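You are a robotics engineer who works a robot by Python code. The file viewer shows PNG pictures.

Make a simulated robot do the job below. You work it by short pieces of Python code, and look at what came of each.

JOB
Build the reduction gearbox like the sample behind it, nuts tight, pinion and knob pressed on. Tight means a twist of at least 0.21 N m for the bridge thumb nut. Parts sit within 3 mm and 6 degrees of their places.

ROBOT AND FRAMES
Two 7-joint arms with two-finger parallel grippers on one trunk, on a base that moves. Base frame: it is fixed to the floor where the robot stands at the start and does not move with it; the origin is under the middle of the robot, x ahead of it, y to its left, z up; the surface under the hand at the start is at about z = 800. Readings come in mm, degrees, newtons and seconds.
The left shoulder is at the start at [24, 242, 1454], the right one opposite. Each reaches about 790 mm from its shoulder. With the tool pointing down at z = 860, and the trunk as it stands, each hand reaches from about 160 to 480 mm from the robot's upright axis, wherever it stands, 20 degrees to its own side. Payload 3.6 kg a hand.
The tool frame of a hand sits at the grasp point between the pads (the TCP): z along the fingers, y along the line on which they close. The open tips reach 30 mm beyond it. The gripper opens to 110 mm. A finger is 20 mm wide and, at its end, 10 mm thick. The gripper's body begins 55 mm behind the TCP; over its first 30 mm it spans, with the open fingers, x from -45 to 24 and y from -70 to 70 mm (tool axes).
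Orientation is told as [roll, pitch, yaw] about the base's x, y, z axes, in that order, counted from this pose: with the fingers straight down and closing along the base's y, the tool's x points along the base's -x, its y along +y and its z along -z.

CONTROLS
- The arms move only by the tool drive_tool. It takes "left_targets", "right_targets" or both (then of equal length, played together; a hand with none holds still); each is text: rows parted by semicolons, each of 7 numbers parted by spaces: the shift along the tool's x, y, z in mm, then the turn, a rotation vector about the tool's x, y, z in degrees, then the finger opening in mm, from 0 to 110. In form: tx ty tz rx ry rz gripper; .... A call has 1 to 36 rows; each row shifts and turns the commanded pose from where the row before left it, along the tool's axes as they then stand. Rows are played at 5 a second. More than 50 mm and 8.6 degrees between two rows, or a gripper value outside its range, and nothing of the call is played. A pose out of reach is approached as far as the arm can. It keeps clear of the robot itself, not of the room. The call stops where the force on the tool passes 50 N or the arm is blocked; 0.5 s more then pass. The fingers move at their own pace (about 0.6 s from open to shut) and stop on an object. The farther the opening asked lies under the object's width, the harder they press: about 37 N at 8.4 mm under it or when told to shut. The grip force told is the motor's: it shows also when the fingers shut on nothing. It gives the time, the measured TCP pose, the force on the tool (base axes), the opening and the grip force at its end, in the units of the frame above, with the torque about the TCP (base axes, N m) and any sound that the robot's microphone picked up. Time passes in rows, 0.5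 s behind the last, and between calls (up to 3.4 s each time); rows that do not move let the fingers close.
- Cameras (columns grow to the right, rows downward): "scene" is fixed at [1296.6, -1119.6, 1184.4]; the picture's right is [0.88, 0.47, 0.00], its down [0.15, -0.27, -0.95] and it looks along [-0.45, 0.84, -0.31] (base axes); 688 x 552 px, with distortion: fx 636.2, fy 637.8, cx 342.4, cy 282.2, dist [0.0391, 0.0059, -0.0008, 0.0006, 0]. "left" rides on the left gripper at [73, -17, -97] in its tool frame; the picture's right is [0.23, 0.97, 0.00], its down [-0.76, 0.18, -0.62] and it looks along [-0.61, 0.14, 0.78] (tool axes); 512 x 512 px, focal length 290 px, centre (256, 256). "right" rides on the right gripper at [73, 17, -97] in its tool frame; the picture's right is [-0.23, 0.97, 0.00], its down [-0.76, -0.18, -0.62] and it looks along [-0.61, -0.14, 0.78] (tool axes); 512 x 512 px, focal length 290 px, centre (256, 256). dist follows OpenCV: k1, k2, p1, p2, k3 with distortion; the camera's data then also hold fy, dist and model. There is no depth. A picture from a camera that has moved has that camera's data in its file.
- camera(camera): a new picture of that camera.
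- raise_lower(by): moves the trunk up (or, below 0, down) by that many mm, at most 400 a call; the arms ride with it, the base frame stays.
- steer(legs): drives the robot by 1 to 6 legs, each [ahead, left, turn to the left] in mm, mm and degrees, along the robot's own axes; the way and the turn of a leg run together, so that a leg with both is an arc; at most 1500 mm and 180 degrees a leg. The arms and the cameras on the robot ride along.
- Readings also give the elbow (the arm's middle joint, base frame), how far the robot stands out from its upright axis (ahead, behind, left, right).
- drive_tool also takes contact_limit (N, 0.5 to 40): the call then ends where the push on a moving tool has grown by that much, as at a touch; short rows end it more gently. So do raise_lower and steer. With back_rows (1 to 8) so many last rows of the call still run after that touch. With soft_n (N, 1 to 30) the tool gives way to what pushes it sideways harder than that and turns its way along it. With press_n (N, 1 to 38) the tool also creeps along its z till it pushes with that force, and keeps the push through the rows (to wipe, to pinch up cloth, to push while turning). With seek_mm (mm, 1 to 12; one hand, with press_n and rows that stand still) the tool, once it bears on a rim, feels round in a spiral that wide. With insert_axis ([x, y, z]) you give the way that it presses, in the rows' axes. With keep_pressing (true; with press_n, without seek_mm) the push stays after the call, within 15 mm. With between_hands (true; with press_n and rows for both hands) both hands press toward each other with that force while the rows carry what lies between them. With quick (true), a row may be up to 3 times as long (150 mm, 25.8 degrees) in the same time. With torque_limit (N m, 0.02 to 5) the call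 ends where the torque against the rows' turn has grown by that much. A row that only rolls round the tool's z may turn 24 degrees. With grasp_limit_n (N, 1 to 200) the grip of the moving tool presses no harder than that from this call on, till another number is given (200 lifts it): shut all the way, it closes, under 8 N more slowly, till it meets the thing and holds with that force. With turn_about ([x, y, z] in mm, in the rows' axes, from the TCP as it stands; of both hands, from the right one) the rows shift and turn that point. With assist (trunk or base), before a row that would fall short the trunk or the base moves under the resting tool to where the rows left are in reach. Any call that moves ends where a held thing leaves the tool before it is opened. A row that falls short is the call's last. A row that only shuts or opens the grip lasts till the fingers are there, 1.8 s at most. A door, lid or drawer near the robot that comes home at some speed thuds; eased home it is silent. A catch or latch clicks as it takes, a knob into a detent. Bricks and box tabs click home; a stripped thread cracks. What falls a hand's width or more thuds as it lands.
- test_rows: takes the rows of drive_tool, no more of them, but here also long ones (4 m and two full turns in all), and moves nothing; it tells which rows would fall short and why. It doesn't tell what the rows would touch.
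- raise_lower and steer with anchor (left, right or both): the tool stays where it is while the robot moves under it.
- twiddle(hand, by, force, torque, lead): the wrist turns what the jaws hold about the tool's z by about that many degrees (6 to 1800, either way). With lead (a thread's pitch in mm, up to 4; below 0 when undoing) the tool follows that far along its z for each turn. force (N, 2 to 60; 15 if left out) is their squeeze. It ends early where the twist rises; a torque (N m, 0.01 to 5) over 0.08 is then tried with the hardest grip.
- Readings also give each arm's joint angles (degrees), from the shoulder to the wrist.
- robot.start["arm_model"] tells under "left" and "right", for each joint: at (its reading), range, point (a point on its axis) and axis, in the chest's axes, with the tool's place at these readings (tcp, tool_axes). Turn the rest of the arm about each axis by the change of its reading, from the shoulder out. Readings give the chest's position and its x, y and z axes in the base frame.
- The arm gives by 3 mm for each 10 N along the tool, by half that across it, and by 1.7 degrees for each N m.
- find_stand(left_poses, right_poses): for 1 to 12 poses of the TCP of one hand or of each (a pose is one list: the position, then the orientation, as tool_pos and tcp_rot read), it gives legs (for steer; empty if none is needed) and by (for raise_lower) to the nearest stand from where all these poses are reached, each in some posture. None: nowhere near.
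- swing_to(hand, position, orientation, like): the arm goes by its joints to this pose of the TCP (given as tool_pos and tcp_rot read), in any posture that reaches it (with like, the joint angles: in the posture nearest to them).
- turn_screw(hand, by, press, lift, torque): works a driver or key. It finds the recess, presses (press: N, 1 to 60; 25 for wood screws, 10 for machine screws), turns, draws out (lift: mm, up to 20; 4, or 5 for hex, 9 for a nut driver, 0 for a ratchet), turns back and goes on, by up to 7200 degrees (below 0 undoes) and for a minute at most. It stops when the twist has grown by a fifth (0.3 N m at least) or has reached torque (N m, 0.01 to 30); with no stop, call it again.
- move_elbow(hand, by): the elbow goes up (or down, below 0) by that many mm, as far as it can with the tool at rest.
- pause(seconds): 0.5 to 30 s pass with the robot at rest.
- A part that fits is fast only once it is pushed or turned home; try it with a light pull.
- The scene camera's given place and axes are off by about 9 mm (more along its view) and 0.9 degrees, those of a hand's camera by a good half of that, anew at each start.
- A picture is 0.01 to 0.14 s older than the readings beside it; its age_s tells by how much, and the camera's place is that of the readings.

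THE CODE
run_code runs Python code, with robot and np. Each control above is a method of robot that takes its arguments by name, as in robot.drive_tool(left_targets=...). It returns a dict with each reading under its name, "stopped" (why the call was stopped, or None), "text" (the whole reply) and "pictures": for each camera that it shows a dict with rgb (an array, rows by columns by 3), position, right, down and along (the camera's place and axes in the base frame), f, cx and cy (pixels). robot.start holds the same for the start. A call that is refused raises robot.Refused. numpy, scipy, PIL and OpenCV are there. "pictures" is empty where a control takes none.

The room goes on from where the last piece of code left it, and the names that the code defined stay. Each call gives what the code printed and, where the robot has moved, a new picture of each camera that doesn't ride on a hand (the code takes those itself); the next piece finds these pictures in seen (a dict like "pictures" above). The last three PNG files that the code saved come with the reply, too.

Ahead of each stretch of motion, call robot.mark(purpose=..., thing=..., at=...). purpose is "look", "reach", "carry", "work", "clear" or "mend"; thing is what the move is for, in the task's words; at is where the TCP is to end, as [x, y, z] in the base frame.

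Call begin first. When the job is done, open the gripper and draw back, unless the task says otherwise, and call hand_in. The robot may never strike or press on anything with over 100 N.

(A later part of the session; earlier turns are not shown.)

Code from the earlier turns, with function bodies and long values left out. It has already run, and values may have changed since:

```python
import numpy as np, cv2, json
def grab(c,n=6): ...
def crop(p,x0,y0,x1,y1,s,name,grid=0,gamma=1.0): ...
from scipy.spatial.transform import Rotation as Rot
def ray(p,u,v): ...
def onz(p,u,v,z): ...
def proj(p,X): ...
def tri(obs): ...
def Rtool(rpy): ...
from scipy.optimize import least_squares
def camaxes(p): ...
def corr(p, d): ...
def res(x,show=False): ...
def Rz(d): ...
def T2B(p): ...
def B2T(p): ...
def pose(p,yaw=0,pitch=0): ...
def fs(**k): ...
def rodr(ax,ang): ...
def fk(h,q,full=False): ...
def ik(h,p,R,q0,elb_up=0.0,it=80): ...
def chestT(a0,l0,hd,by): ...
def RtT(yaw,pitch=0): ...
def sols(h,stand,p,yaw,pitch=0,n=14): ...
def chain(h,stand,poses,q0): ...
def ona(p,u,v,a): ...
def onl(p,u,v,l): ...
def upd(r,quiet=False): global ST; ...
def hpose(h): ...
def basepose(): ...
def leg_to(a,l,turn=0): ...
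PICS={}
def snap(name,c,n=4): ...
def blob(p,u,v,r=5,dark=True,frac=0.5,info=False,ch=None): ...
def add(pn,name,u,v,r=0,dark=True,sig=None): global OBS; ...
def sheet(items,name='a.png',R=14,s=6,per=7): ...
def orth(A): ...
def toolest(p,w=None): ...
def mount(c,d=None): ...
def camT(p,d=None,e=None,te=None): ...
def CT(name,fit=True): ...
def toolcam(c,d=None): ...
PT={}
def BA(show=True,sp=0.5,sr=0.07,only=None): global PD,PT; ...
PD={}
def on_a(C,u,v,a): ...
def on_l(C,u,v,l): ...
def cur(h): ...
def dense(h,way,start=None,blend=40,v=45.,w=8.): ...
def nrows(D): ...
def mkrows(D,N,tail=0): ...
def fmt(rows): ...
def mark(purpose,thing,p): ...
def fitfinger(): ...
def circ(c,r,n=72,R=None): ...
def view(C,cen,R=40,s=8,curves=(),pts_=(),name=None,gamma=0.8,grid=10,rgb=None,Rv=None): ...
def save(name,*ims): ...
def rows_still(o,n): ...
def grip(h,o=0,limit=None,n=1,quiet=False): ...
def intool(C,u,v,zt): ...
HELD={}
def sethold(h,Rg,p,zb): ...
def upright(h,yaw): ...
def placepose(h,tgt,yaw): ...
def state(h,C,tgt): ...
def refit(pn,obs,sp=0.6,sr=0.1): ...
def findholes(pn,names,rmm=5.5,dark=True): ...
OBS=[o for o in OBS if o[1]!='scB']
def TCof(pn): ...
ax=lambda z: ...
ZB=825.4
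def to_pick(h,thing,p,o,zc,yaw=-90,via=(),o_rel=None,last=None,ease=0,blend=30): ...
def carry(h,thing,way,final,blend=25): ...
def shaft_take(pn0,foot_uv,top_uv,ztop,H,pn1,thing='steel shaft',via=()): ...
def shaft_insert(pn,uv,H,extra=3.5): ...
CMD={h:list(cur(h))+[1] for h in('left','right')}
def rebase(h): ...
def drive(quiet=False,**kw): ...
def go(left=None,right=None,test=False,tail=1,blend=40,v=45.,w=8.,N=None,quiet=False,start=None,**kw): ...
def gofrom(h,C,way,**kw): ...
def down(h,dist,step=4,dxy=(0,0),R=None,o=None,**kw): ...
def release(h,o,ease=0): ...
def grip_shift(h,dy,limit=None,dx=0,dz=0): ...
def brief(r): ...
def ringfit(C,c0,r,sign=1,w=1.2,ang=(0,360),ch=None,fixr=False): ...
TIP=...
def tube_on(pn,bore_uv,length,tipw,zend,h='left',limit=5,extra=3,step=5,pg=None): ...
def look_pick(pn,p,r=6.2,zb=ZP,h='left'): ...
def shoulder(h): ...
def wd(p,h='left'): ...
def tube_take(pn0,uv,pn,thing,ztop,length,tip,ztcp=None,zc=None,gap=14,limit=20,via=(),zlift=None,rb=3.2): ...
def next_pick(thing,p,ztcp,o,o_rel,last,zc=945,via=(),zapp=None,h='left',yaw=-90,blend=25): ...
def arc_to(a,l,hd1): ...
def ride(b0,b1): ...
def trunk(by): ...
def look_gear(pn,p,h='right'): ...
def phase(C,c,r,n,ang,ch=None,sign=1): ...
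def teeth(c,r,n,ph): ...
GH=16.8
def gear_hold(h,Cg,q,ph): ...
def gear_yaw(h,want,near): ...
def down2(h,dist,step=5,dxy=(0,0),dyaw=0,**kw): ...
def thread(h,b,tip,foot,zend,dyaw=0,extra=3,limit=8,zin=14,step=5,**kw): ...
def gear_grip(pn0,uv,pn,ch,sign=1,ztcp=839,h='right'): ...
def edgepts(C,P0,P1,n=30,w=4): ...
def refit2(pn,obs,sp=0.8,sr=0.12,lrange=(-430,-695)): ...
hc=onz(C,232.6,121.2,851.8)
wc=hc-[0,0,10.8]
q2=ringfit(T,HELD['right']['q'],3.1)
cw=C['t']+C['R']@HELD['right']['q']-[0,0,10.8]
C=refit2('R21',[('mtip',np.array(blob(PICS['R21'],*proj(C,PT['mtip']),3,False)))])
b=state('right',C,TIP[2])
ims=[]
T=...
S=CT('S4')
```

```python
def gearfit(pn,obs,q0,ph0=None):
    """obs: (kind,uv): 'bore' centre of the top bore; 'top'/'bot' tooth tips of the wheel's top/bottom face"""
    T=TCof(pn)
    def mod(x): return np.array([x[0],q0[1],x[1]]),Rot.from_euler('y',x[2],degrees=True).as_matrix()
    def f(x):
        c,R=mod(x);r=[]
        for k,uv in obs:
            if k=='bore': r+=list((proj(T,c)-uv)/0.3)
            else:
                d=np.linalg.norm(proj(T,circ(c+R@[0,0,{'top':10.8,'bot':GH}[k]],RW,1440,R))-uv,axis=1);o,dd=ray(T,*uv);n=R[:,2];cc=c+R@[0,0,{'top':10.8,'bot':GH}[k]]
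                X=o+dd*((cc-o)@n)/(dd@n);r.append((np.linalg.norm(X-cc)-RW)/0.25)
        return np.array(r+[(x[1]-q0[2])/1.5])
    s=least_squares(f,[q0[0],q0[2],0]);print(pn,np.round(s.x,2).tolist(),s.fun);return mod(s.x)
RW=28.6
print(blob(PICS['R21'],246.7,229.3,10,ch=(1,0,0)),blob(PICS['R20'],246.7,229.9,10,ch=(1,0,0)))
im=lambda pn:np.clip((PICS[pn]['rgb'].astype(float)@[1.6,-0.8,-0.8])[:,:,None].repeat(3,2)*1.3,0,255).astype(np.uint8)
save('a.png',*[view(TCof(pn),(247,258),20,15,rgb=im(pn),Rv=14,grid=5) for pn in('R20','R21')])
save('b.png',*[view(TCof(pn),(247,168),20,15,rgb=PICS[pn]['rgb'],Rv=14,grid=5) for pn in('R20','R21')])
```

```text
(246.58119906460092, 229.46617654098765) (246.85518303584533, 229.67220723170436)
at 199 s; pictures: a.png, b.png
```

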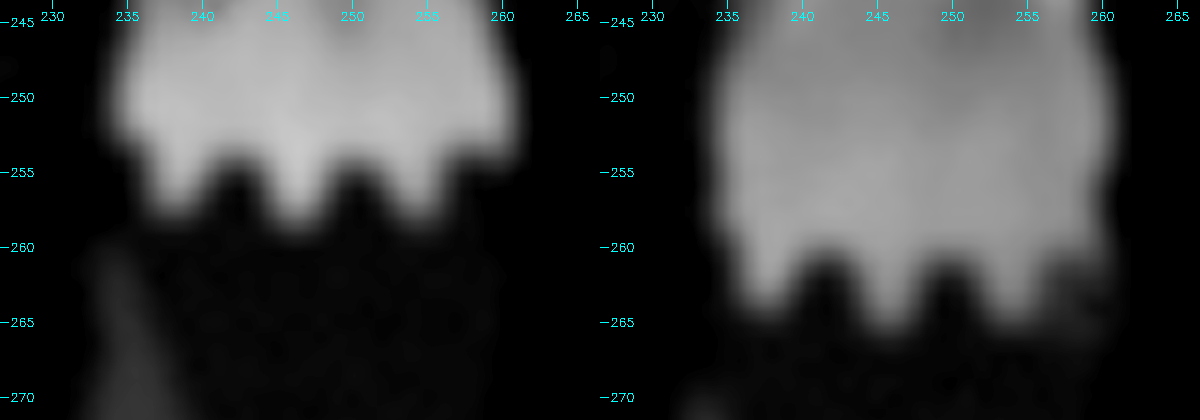

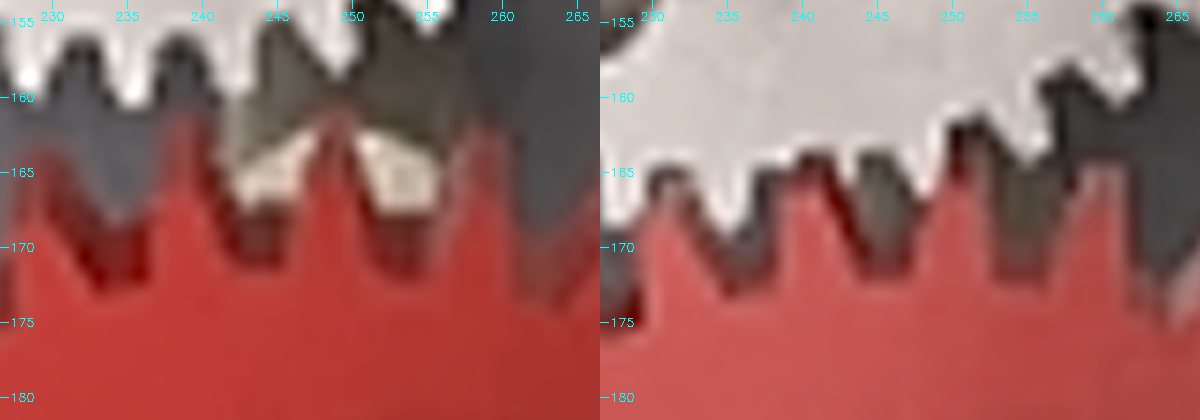

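```python
def gearfit(pn,bore,far,root,q0,rr=(28.0,25.2)):
    T=TCof(pn)
    def mod(x): return np.array([x[0],q0[1],x[1]]),Rot.from_euler('y',x[2],degrees=True).as_matrix()
    def rad(x,uv):
        c,R=mod(x);o,dd=ray(T,*uv);n=R[:,2];cc=c+R@[0,0,10.8];return np.linalg.norm(o+dd*((cc-o)@n)/(dd@n)-cc)
    if rr is None: return rad([q0[0],q0[2],0],far),rad([q0[0],q0[2],0],root)
    f=lambda x:np.r_[(proj(T,mod(x)[0])-bore)/0.3,(rad(x,far)-rr[0])/0.25,(rad(x,root)-rr[1])/0.25,(x[1]-q0[2])/1.0]
    s=least_squares(f,[q0[0],q0[2],0]);print(pn,np.round(s.x,2).tolist(),s.fun);return mod(s.x)
q0=HELD['right']['q'];rr=gearfit('R20',None,(246.3,258.6),(244.5,171.8),q0,None);print(rr)
c0,R0g=gearfit('R20',(246.85,229.8),(246.3,258.6),(244.5,171.8),q0,rr)
c1,R1g=gearfit('R21',(246.6,229.4),(245.7,265.7),(246,172.0),q0,rr)
bt=c1+R1g@[0,0,GH];print('bottom in tool',bt,'world',C['t']+C['R']@bt,'axis',C['R']@R1g[:,2])
```

```text
(np.float64(27.472918600963553), np.float64(25.922663974076617))
R20 [-0.73, 22.55, -0.18] [ 0.1  0.1 -0.  -0.2  0.1]
R21 [-0.27, 22.29, -10.7] [ 0.1 -0.   0.   0.  -0.1]
bottom in tool [-3.4  0.  38.8] world [ 471.3 -550.7  893.8] axis [-0.  -0.2 -1. ]
at 199 s; pictures: none, as the robot has not moved
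```

```python
snap('L39','left',8);CL=CT('L39')
h2=PT['h2'];ax=np.array([[h2[0],h2[1],z] for z in np.arange(825,895,3)])
save('a.png',view(CL,(150,290),110,5,[ax],Rv=50))
C20=CT('R20');C17=CT('R17')
save('b.png',view(C20,(249,163),16,18,[circ((h2[0],h2[1],ZB+19.5),6.2),circ((h2[0],h2[1],ZB),6.2)],gamma=0.7,grid=5),view(C17,(252,290),36,8,[circ((h2[0],h2[1],ZB+19.5),6.2),ax],gamma=0.7))
```

```text
at 199 s; pictures: a.png, b.png
```

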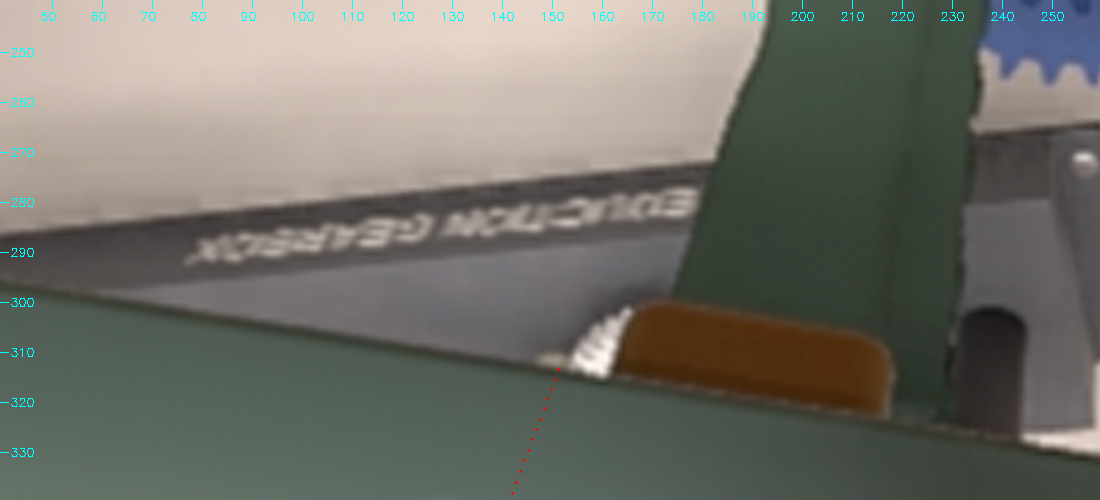

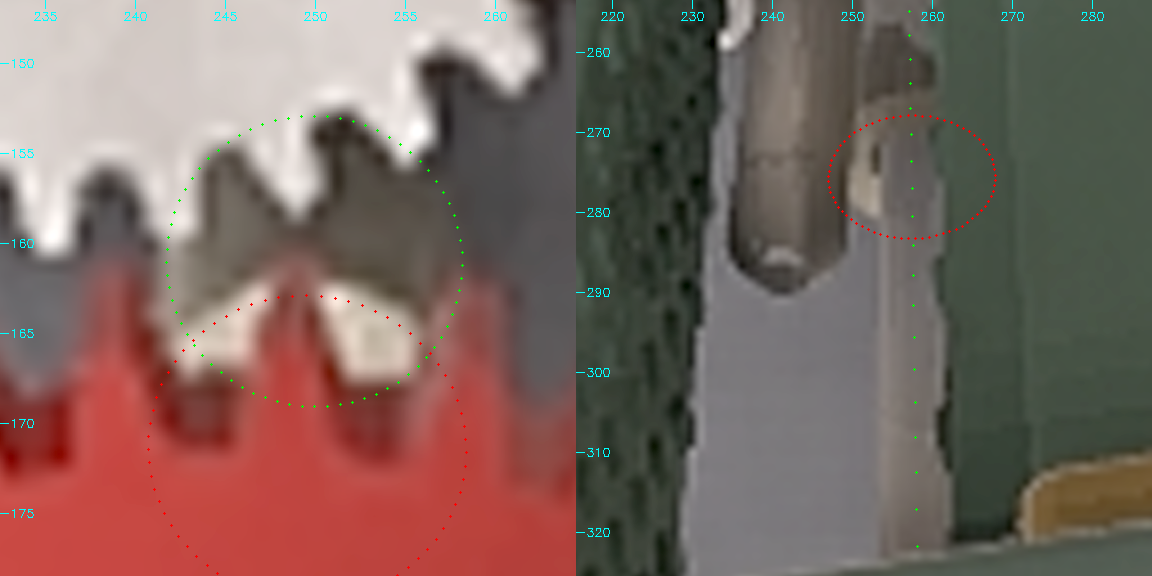

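```python
mark('mend','red gear',(471,-571,963))
t,R=CMD['right'][:2]
go(right=[((t[0],t[1],t[2]+14),R),((t[0],t[1]-23,t[2]+31),R)],blend=8,v=25,grasp_limit_n=200)
snap('R22','right');C=CT('R22')
save('a.png',view(C,(240,130),80,6,[circ((h2[0],h2[1],893.8),2.5)],[TIP[1],PT['mtip']]))
save('b.png',*[view(TCof(pn),(247,214),58,5) for pn in('R21','R22')])
```

```text
rows 4 t 200.4 stopped: 
  right T [ 473.  -570.6  963.4] rot [ -0.3  -0.1 -90.4] F [-0.9 -0.4 -0.2] M [0.02, 0.01, 0.01] open 15.9 g 36.8 q [73.7, 21.7, -97.3, 112.4, -144.0, 101.1, 6.4] elb [ 625.5 -813.3 1194.1]
at 200 s; pictures: scene, a.png, b.png
```

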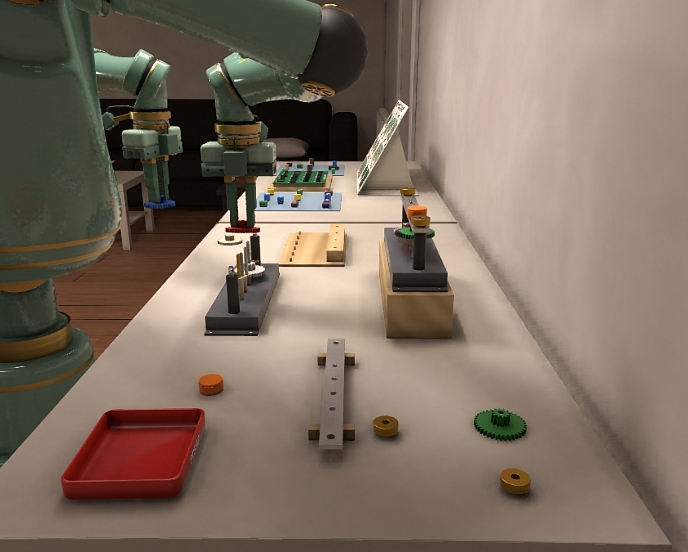

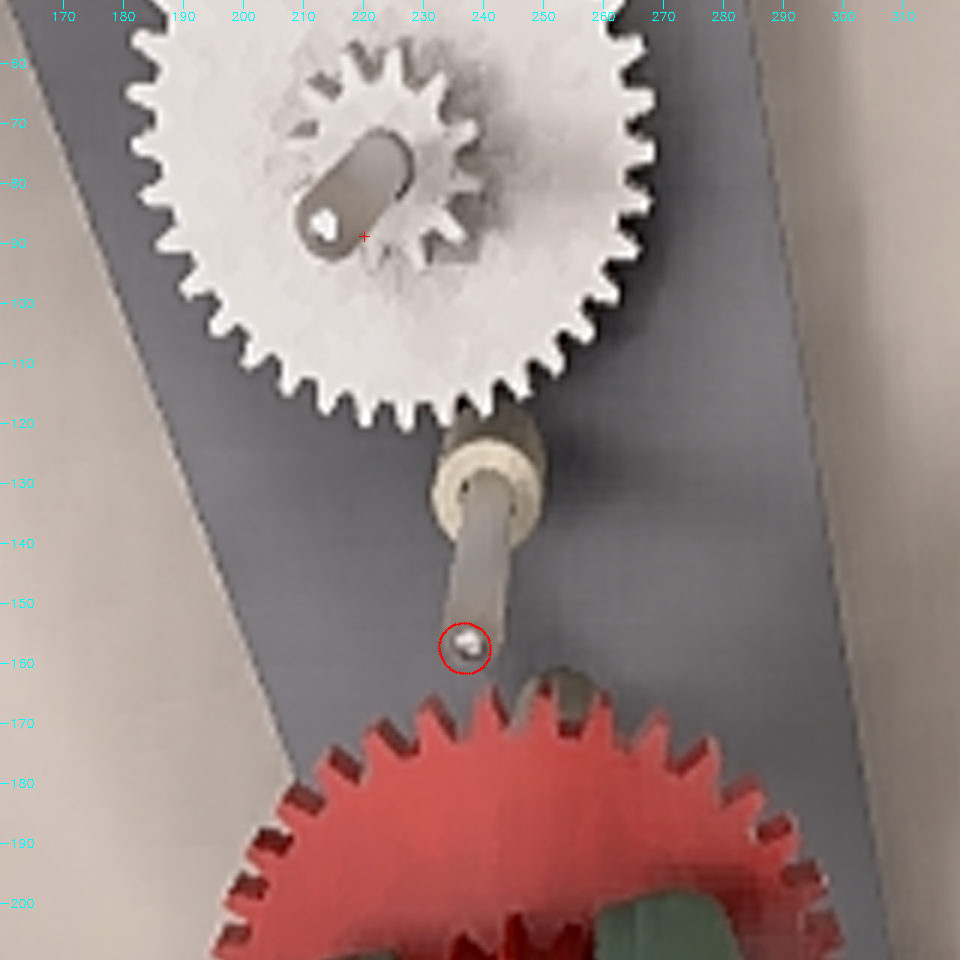

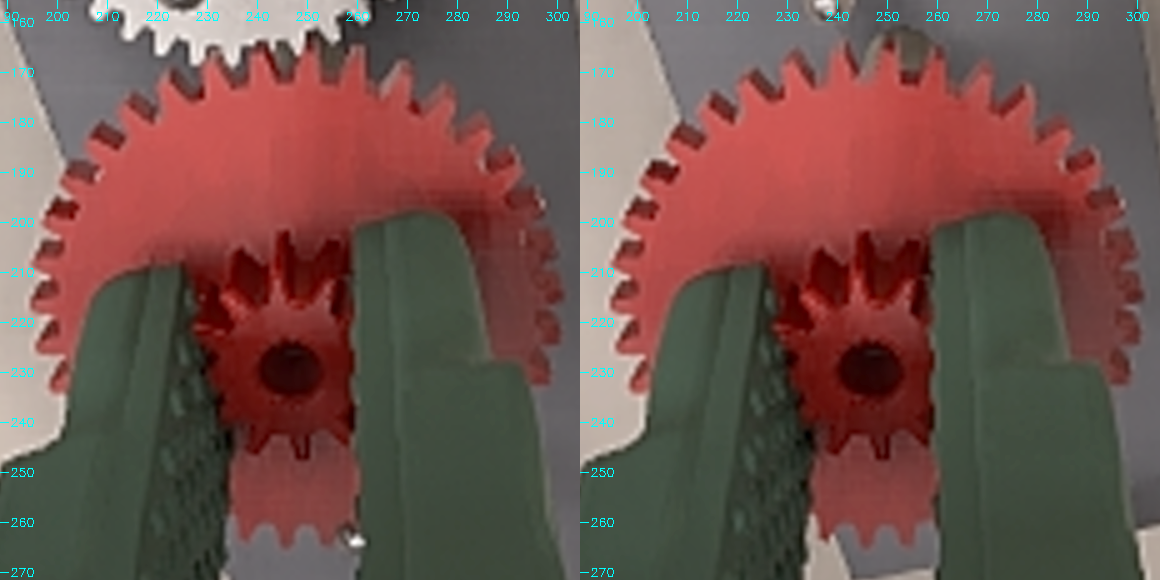

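```python
C=CT('R22');u,v=proj(C,PT['mtip']);print(u,v)
t1a=np.array((224.3,141.0));t1b=np.array((223.5,152.7));t1c=np.array(blob(PICS['R22'],213.5,87,4,False))
C=refit2('R22',[('mtip',np.array(blob(PICS['R22'],u,v,3.5,False)))] if v>4 else [(np.array([468.8,-513.5,893.8]),t1c)])
print(tri([(CT('R20'),*t1a),(CT('R21'),*t1b),(C,*t1c)]))
t2=onz(C,237.3,156.8,893.8);print('t2',t2,'t1',onz(C,*t1c,893.8))
print('spacer2 top',[ringfit(C,(h2[0],h2[1],z),6.2,-1,ang=(-20,200)) for z in(844,845.4)])
HELD['right']['d']=R1g[:,2].copy();HELD['right']['b']=c1+R1g@[0,0,GH]
T=TCof('R22')
# tooth phase in the gear's own plane
def phase_t(pn,c,Rg,ch,r=27.0):
    T=TCof(pn);G=dict(T);G['position']=Rg.T@(T['position']-c)
    for k in('right','down','along'): G[k]=Rg.T@T[k]
    return phase(G,(0,0,10.8),r,36,(-60,60),ch)
print([phase_t(pn,*a,(1,-.5,-.5)) for pn,a in(('R20',(c0,R0g)),('R21',(c1,R1g)),('R22',(c1,R1g)))])
```

```text
206.3072522792527 3.810365629455589
R22 pose corr [-0.34, 0.14, -0.04, -0.01, -0.01, -0.06] res px [-0.1, 0.0] edges [27]
(array([ 468.8, -513.5,  893.5]), [0.08, 0.07, 0.04])
t2 [ 470.7 -550.8  893.8] t1 [ 468.8 -513.5  893.8]
spacer2 top [(array([ 470.5, -551.4,  844. ]), 6.5, 0.11, 48), (array([ 470.7, -551. ,  845.4]), 6.46, 0.11, 48)]
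[(5.97, 8.8, 37), (6.32, 9.8, 37), (6.31, 9.7, 37)]
at 200 s; pictures: none, as the robot has not moved
```

```python
TIP[2]=np.array([470.7,-550.7,893.6]);TIP[1]=np.array([468.8,-513.5,893.6]);PT['t1']=TIP[1].copy();tip=TIP[2]
tp,Rp=placepose('right',(tip[0],tip[1],tip[2]+4.5),-90.36)
way=[(tp+[0,0,26],Rp),(tp,Rp)]
r=go(right=way,test=True,blend=6,v=22,w=5);assert 'every row' in r['text']
go(right=way,blend=6,v=22,w=5)
snap('R23','right');C=CT('R23');state('right',C,tip)
save('a.png',view(C,(240,130),100,5,[],[TIP[1],PT['mtip'],TIP[3]],Rv=130))
```

```text
6 every row is in reach
rows 6 t 202.2 stopped: 
  right T [ 470.5 -554.8  938.4] rot [ -0.2  10.4 -90.4] F [-0.4 -1.  -0.2] M [0.02, -0.0, -0.03] open 15.9 g 36.9 q [67.2, 24.5, -96.3, 113.4, -152.1, 90.4, 10.6] elb [ 614.7 -834.7 1167.9]
bottom [ 470.2 -550.9  899.3] err [-0.53, -0.17] tilt [-0.2, -0.27]
at 202 s; pictures: scene, a.png
```

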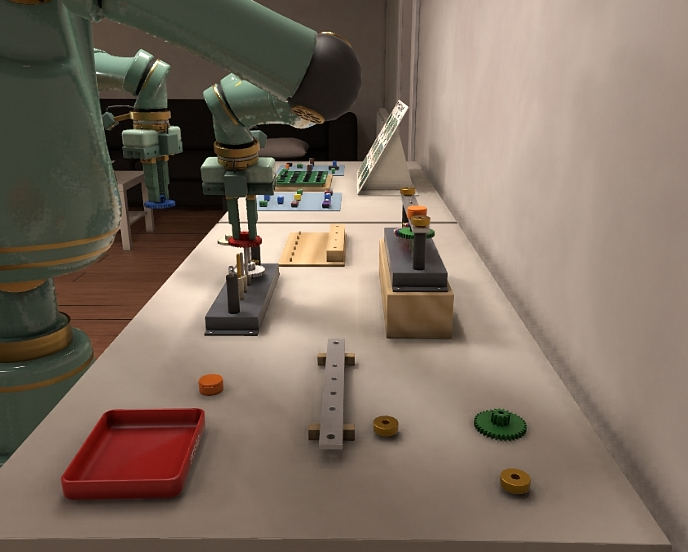

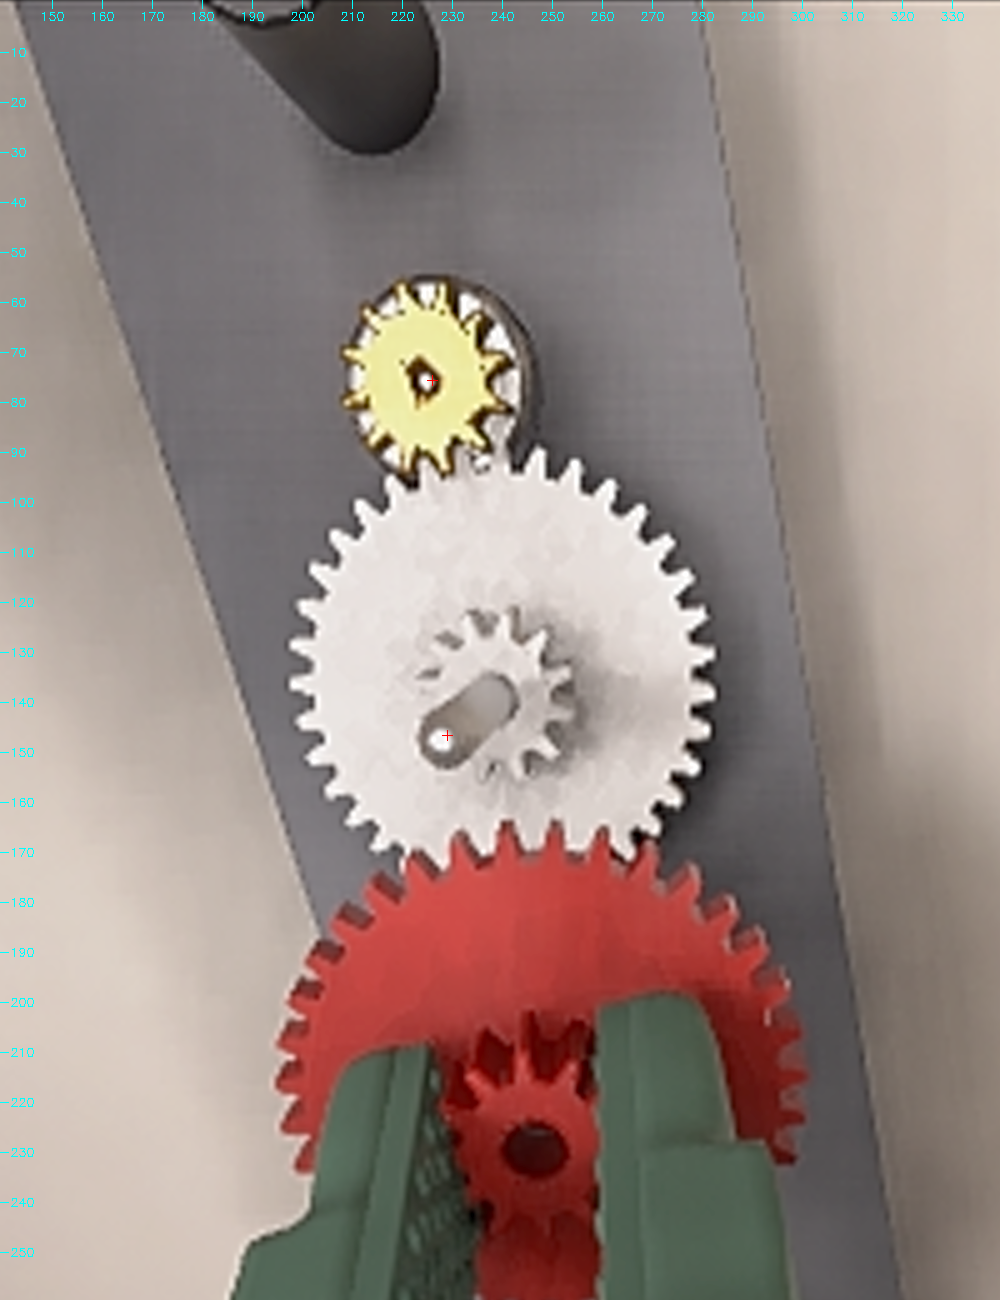

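```python
C=refit2('R23',[('mtip',np.array(blob(PICS['R23'],224.7,75.7,2.5,False))),('t1',np.array(blob(PICS['R23'],227.7,147.3,3.5,False)))]);b=state('right',C,tip)
e=tip[:2]-b[:2];print(e)
if np.hypot(*e)<1.6:
    aim=b[:2]+(e*0.7 if np.hypot(*e)>0.5 else 0)
    r=thread('right',b,np.r_[aim,tip[2]],np.r_[aim+(PT['h2'][:2]-tip[:2]),0],ZB+19.5,limit=6,step=4)
    snap('R24','right');C=CT('R24');b=state('right',C,PT['h2'])
    crop(PICS['R24'],130,60,370,300,4,'b.png',20);
```

```text
R23 pose corr [0.61, 0.17, -0.4, -0.07, 0.01, -0.04] res px [0.2, 0.2, -0.0, -0.2] edges [25]
bottom [ 470.8 -550.7  898.9] err [0.08, -0.04] tilt [-0.21, -0.35]
[-0.1  0. ]
t 203.7 stopped: stopped in row 5 (right hand): the force on the tool changed by as much as was asked; the 
  right T [ 470.3 -553.2  931.2] rot [ -0.1  10.5 -90.4] F [0.4 0.7 2.2] M [0.03, -0.01, 0.0] open 15.9 g 36.9 q [66.7, 24.2, -96.5, 112.4, -152.3, 89.7, 10.5] elb [ 611.3 -833.3 1163.5]
bottom [ 470.2 -549.9  893. ] err [-0.48, 1.46] tilt [-0.1, -0.21]
at 204 s; pictures: scene, b.png
```

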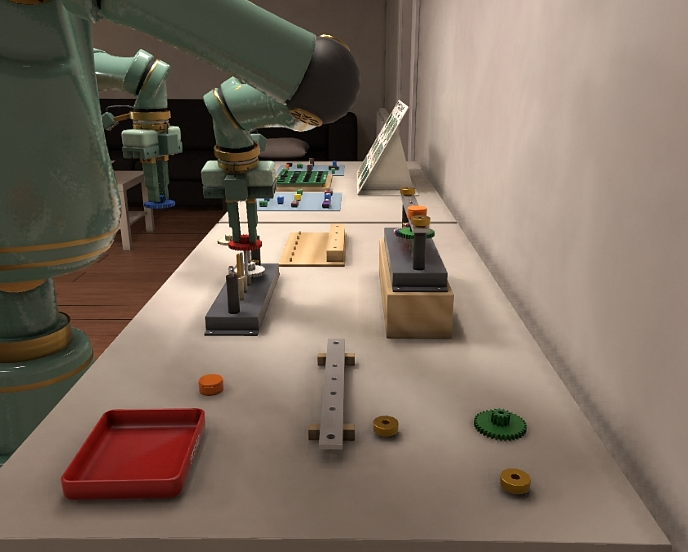

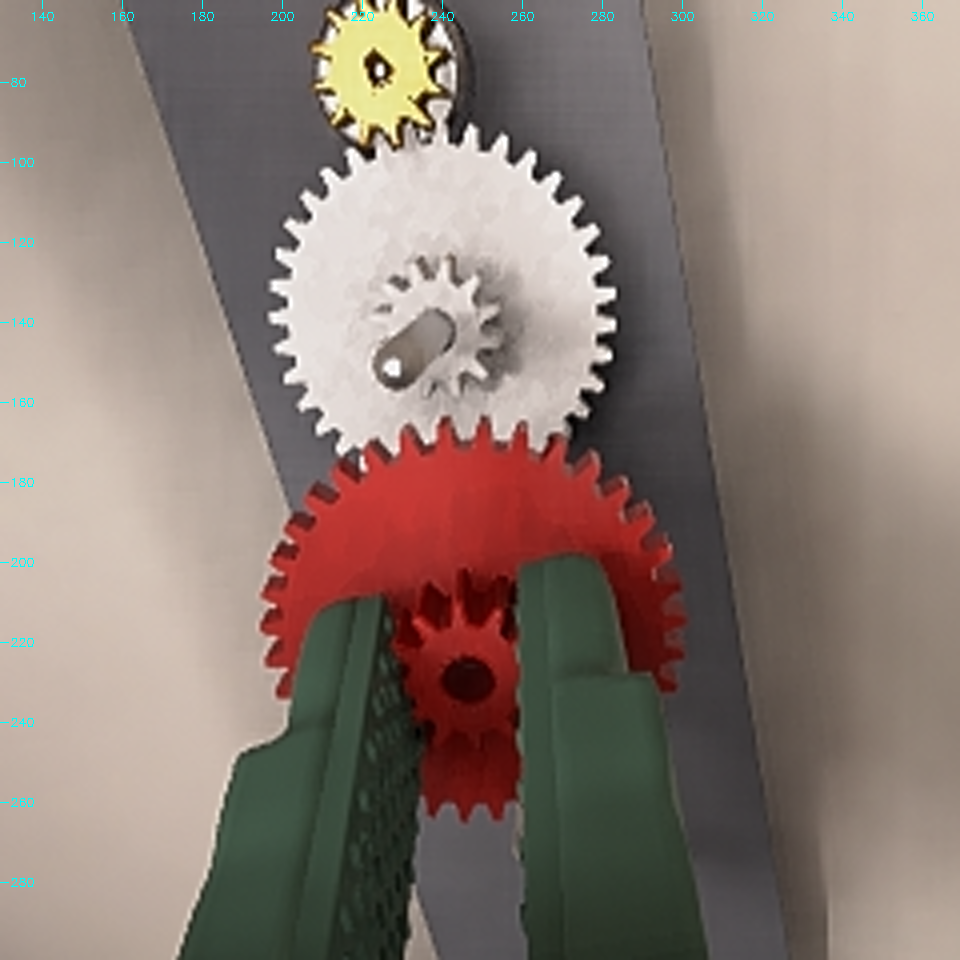

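```python
r=upd(robot.pause(seconds=2));print(np.round(B2T(r['right_torque']),3).tolist(),B2T(r['right_wrist_force']))
snap('R24','right',10)
C=refit2('R24',[('mtip',np.array(blob(PICS['R24'],224.5,77,2.5,False))),('t1',np.array(blob(PICS['R24'],227.7,151.3,3.5,False)))]);b=state('right',C,tip)
Sx=snap('S5','scene',12);S=CT('S5')
save('a.png',view(S,(245,248),26,16,[circ(b,28.5),circ(b+[0,0,16.8],10.3),circ(TIP[2],3)],[TIP[3],TIP[4]],gamma=0.8))
save('b.png',view(C,(247,214),58,8,[circ(b+[0,0,6],28.5,144),circ(b+[0,0,16.8],3.1),circ(b,3.1)],[TIP[2],(469.3,-584.6,893.6)],gamma=0.6,Rv=70))
```

```text
t 205.8 stopped: 
  right T [ 470.  -553.5  931.2] rot [ -0.2  10.4 -90.4] F [ 0.1 -0.   1.2] M [0.01, 0.0, -0.01] open 15.9 g 37.0 q [66.6, 24.2, -96.5, 112.5, -152.4, 89.8, 10.5] elb [ 611.3 -833.3 1163.5]
[0.013, 0.004, -0.01] [ 0.1 -0.   1.2]
R24 pose corr [0.38, 0.47, -0.18, -0.07, 0.05, -0.08] res px [0.2, 0.1, 0.1, -0.2] edges [23]
bottom [ 470.4 -549.8  892.8] err [-0.28, 0.91] tilt [-0.21, -0.35]
at 206 s; pictures: scene, a.png, b.png
```

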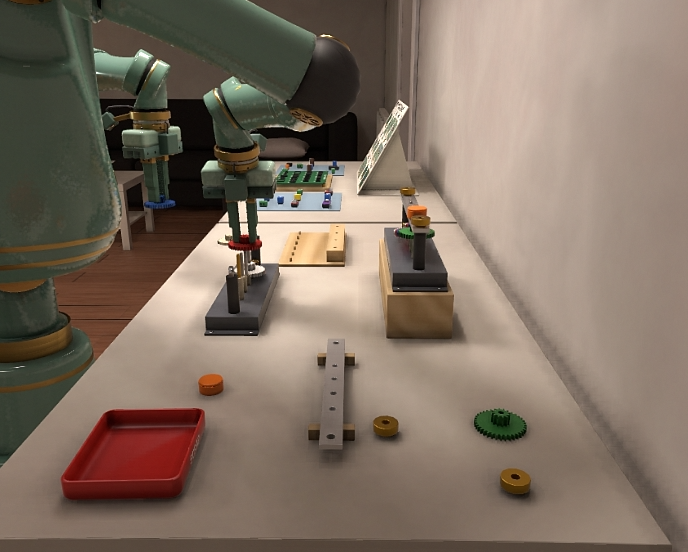

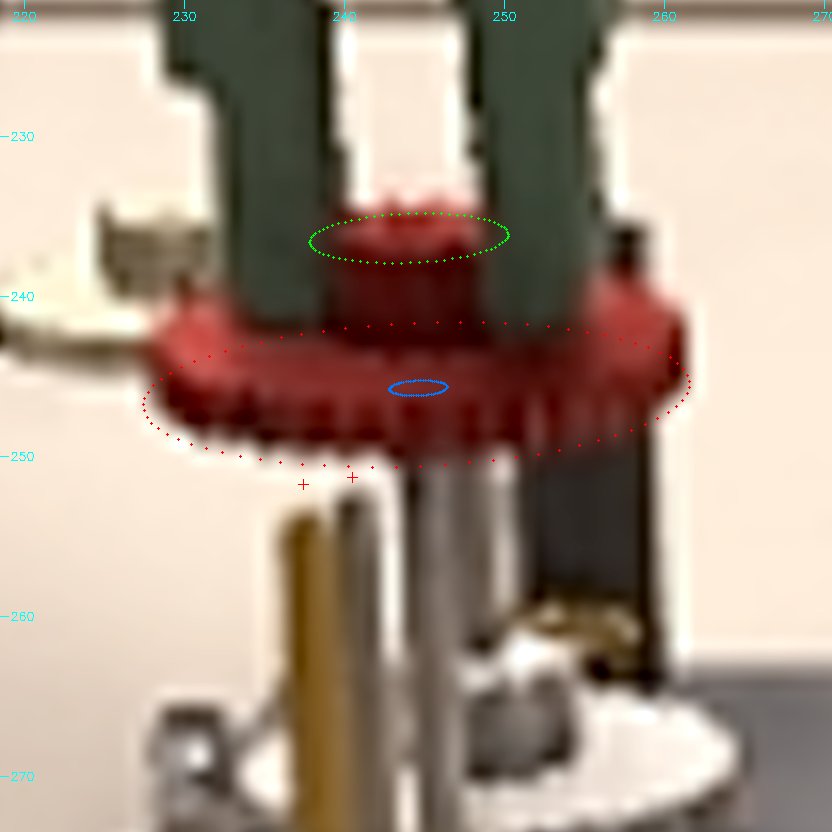

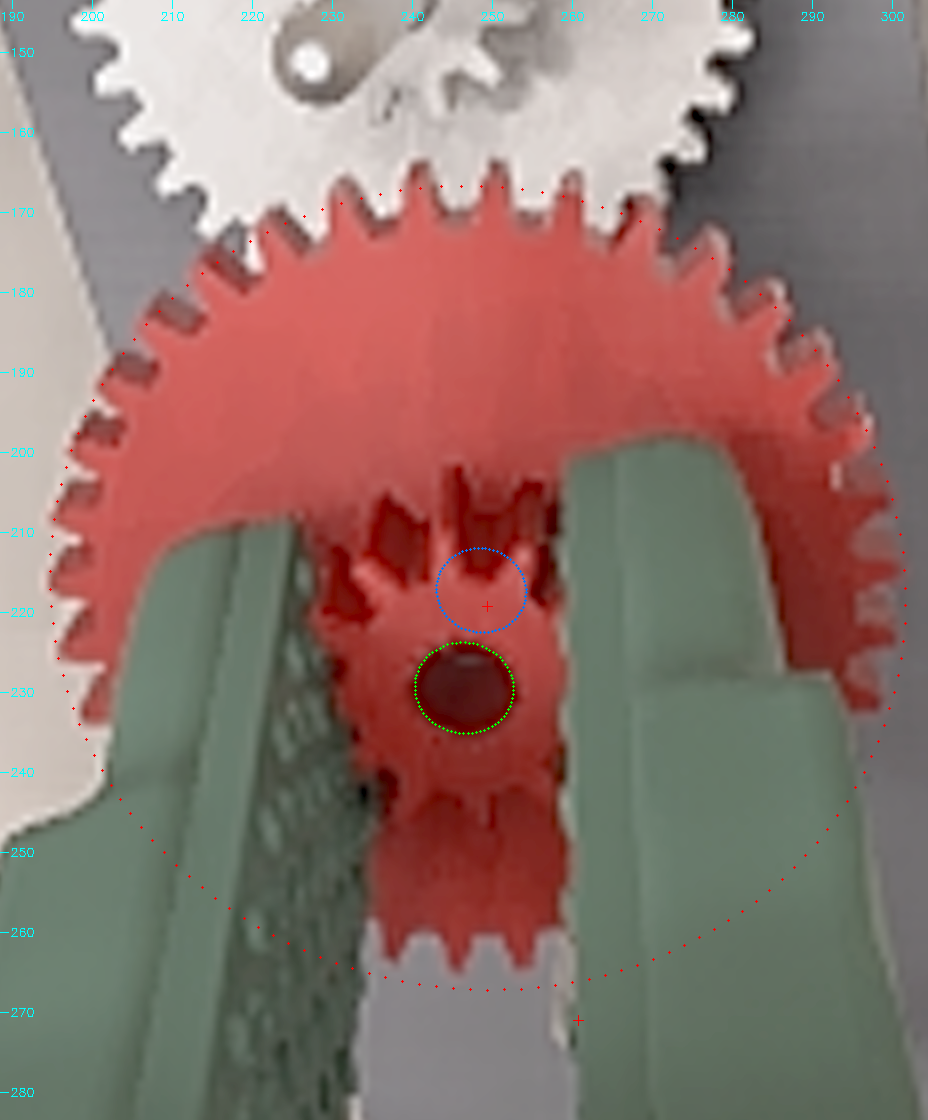

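```python
def gear_poly(rt,rr,n,ph,wt=0.22,wr=0.62):
    P=[]
    for k in range(n):
        a=np.radians(ph+k*360/n);h=np.pi/n
        for da,r_ in((-wr*h,rr),(-wt*h,rt),(wt*h,rt),(wr*h,rr)): P.append((r_*np.cos(a+da),r_*np.sin(a+da),0))
    return np.array(P)
def gear_mask(T,c,Rg,D,th,rt,rr,ph,box,s=3):
    x0,y0,x1,y1=box;m=np.zeros(((y1-y0)*s,(x1-x0)*s),np.uint8);P=gear_poly(rt,rr,36,ph)
    for z in np.linspace(D,D+th,5):
        uv=(proj(T,c+(P+[0,0,z])@Rg.T)-[x0,y0]+0.5)*s-0.5;cv2.fillPoly(m,[np.round(uv*16).astype(np.int32)],255,cv2.LINE_AA,4)
    return cv2.GaussianBlur(cv2.resize(m,(x1-x0,y1-y0),interpolation=cv2.INTER_AREA).astype(np.float32)/255,(0,0),0.8)
box=(188,155,308,275)
def redness(pn):
    im=PICS[pn]['rgb'][box[1]:box[3],box[0]:box[2]].astype(np.float32);d=im[...,0]-0.5*(im[...,1]+im[...,2])
    return cv2.GaussianBlur(np.clip((d-12)/35,0,1),(0,0),0.5)
fm=np.zeros((120,120),np.uint8)
for poly in([(203,207),(231,204),(237,275),(188,275),(188,235),(197,235)],[(256,195),(286,194),(289,224),(298,224),(308,250),(308,275),(256,275)]):
    cv2.fillPoly(fm,[np.array(poly)-box[:2]],1)
Wm=1.-fm;Tc=toolcam('right');pns=['R20','R23','R24'];RD={k:redness(k) for k in pns};bores={'R20':(246.85,229.8),'R23':(246.6,229.4),'R24':(246.6,229.4)}
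def gf(x,ret=False):
    D,rt,rr,zt0,zt1,tilt,ph0,ph1=x;r=[];out=[]
    for k in pns:
        zt,tl,ph=(zt0,0,ph0) if k=='R20' else (zt1,tilt,ph1)
        c=onz(Tc,*bores[k],zt);Rg=Rot.from_euler('y',tl,degrees=True).as_matrix();m=gear_mask(Tc,c,Rg,D,16.8-D,rt,rr,ph,box)
        r.append(((m-RD[k])*Wm).ravel());out.append((m,c,Rg))
    return out if ret else np.r_[np.concatenate(r),(zt0-22.4)/0.7,(zt1-zt0)/2]
s=least_squares(gf,[11,28.3,25.3,22.4,22.3,-10,6,6.3],diff_step=None,x_scale=1,jac=lambda x:np.array([(gf(x+0.12*e)-gf(x-0.12*e))/0.24 for e in np.eye(8)]).T,max_nfev=15)
print(np.round(s.x,2).tolist(),s.cost);o=gf(s.x,True)
save('a.png',*[cv2.resize((np.dstack([RD[k]*Wm,m*Wm,m*Wm])*255).astype(np.uint8),None,fx=4,fy=4,interpolation=cv2.INTER_CUBIC) for k,(m,_,_) in zip(pns,o)])
_,c2,R2g=o[2];bt=c2+R2g@[0,0,GH];print(c2,bt,C['t']+C['R']@bt,C['R']@R2g[:,2])
```

```text
[11.0, 28.71, 25.96, 22.11, 22.62, -7.83, 5.55, 6.23] 118.53183350212477
[-0.5 -0.  22.6] [-2.8 -0.  39.3] [ 470.3 -549.1  892.5] [-0.  0. -1.]
at 206 s; pictures: a.png
```

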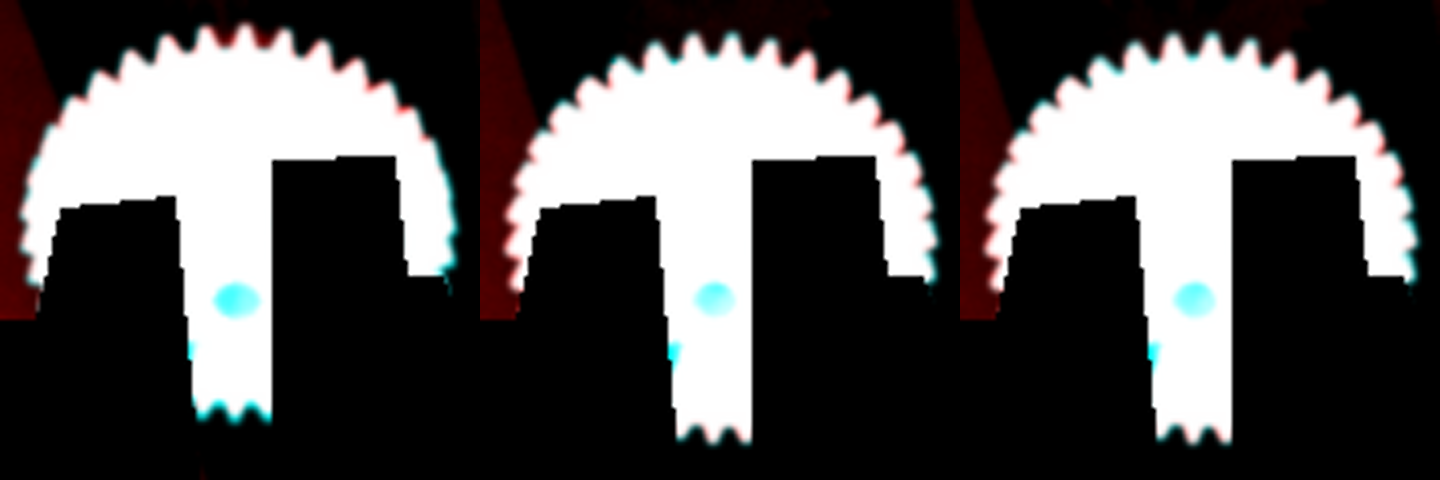

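```python
snap('R25','right');snap('S6','scene');snap('L40','left')
np.set_printoptions(precision=2,suppress=True)
print(c2,R2g)
C=CT('R25');print(C['t'],C['R']);print(CT('R24')['t'],PD.get('R24'))
save('a.png',cv2.resize(PICS['R25']['rgb'],None,fx=2,fy=2,interpolation=cv2.INTER_CUBIC))
Cs=CT('S6');print(proj(Cs,(470,-551,893)))
save('b.png',view(Cs,np.array([470,-551,880.]),70,7))
save('c.png',cv2.resize(PICS['L40']['rgb'],None,fx=2,fy=2,interpolation=cv2.INTER_CUBIC))
```

```text
[-0.48 -0.04 22.62] [[ 0.99 -0.   -0.14]
 [ 0.    1.   -0.  ]
 [ 0.14  0.    0.99]]
[ 470.11 -553.89  931.78] [[ 0.01  1.   -0.  ]
 [ 0.98 -0.01  0.18]
 [ 0.18 -0.   -0.98]]
[ 470.49 -553.42  931.6 ] [ 0.38  0.47 -0.18 -0.07  0.05 -0.08]
[244.24 246.15]
at 206 s; pictures: a.png, b.png, c.png
```

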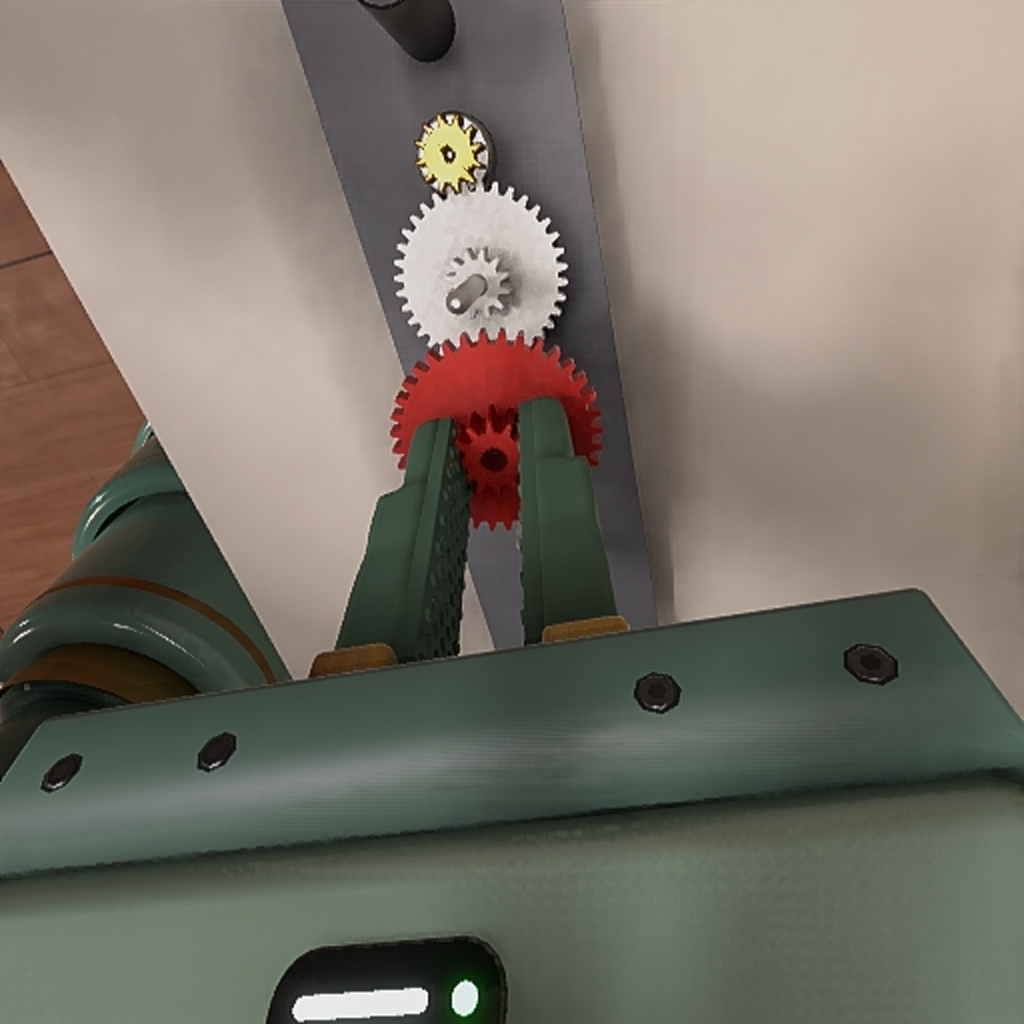

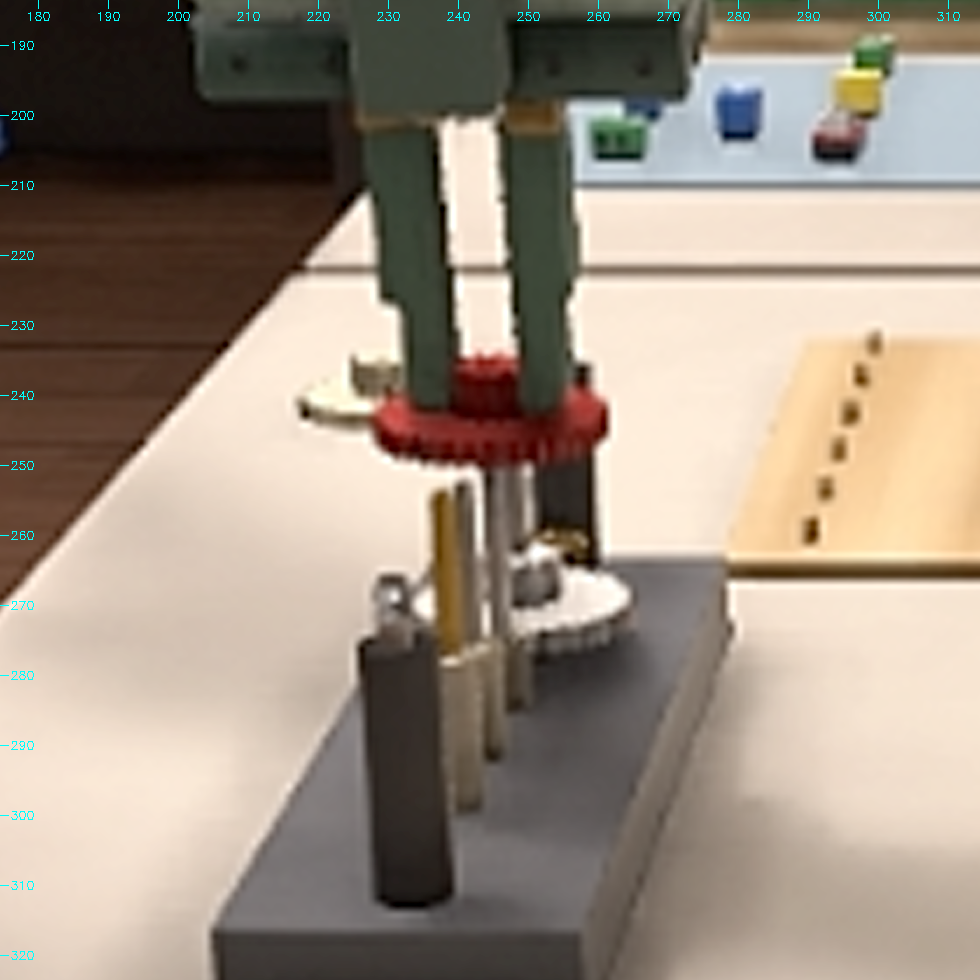

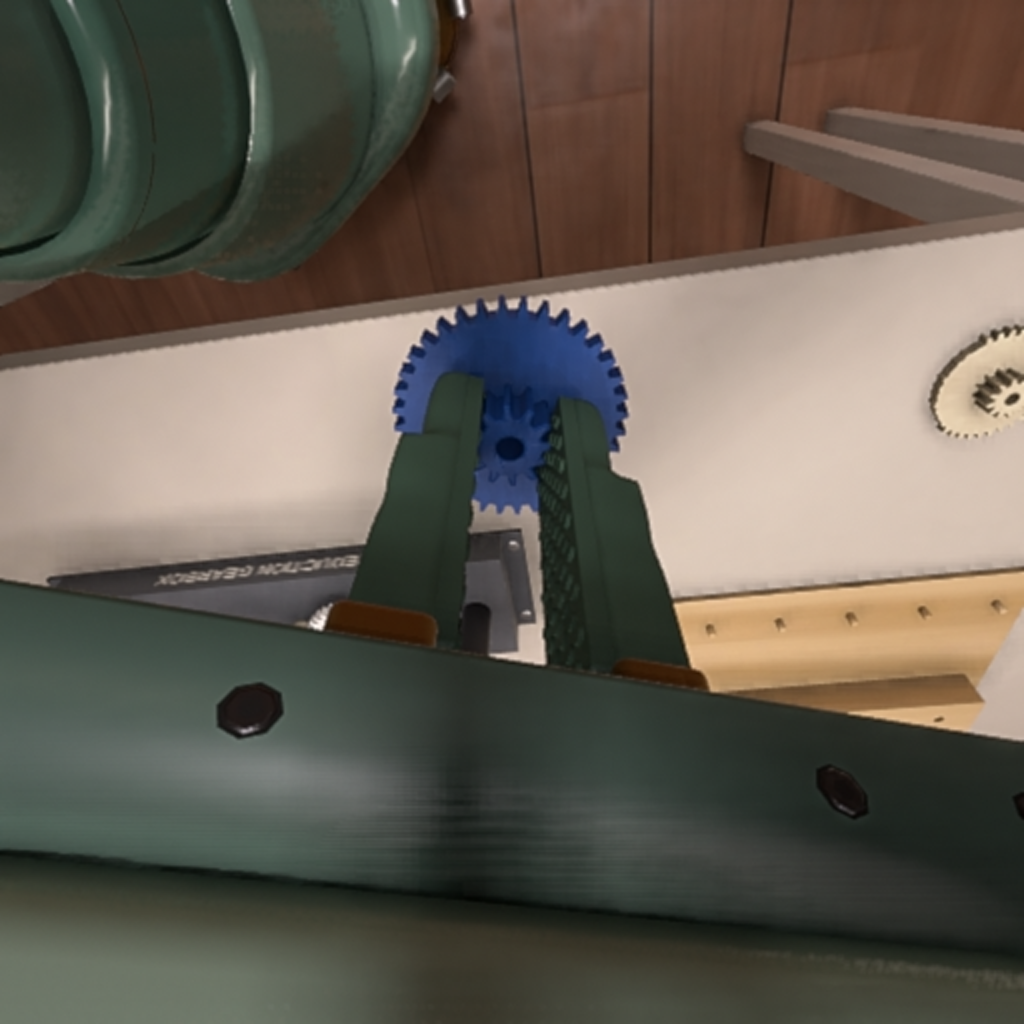

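```python
HELD['right']['d']=R2g[:,2];HELD['right']['b']=c2+R2g@np.array([0,0,GH])
C=CT('R24');state('right',C,TIP[2])
tgt=np.array([470.7,-551.0,895.0]);p,R=placepose('right',tgt,-90.4);print(p,R)
mark('mend','red gear',p)
t0,R0=C['t'],C['R']
bm=t0+R0@HELD['right']['b']
rows=[]
# row 1: lift, row 2: level and shift
d1=np.array([0,0,2.0]);rows.append(list(R0.T@d1)+[0,0,0,0])
rv=np.degrees(Rot.from_matrix(R0.T@R).as_rotvec());rows.append(list(R0.T@(p-t0-d1))+list(rv)+[0]);rows.append([0]*7)
print(rows)
r=drive(right_targets=fmt(rows))
snap('R26','right');C=CT('R26');state('right',C,TIP[2])
print([o for o in OBS if o[0] in('R24','R23')])
for n in('mtip','t1','st1'): print(n,proj(C,PT[n]))
save('a.png',view(C,(235,150),110,4,[],[PT['mtip'],PT['t1']]))
```

```text
bottom [ 470.35 -549.09  892.48] err [-0.35, 1.61] tilt [-0.19, 2.52]
[ 470.72 -553.58  934.27] [[ 0.01  1.    0.  ]
 [ 0.99 -0.01  0.14]
 [ 0.14 -0.   -0.99]]
[[np.float64(0.35937564087841745), np.float64(-0.007202658755626125), np.float64(-1.9674341845281835), 0, 0, 0, 0], [np.float64(-0.0374491516718579), np.float64(0.22633039608744987), np.float64(-0.6922962411471166), np.float64(-0.19853646380416548), np.float64(-2.5478930802377775), np.float64(-0.06533754817757376), 0], [0, 0, 0, 0, 0, 0, 0]]
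t 206.5 stopped: 
  right T [ 472.16 -554.59  934.1 ] rot [  0.2   7.8 -90.4] F [ 0.31  0.63 -0.1 ] M [0.0, -0.01, 0.01] open 15.9 g 37.1 q [68.1, 22.9, -97.1, 111.5, -150.8, 92.3, 9.6] elb [ 617.58 -826.52 1167.4 ]
bottom [ 471.77 -552.04  894.5 ] err [1.07, -1.34] tilt [0.17, -0.06]
[]
mtip [218.88  67.5 ]
t1 [222.97 145.5 ]
st1 [169.45 -51.72]
at 207 s; pictures: scene, a.png
```

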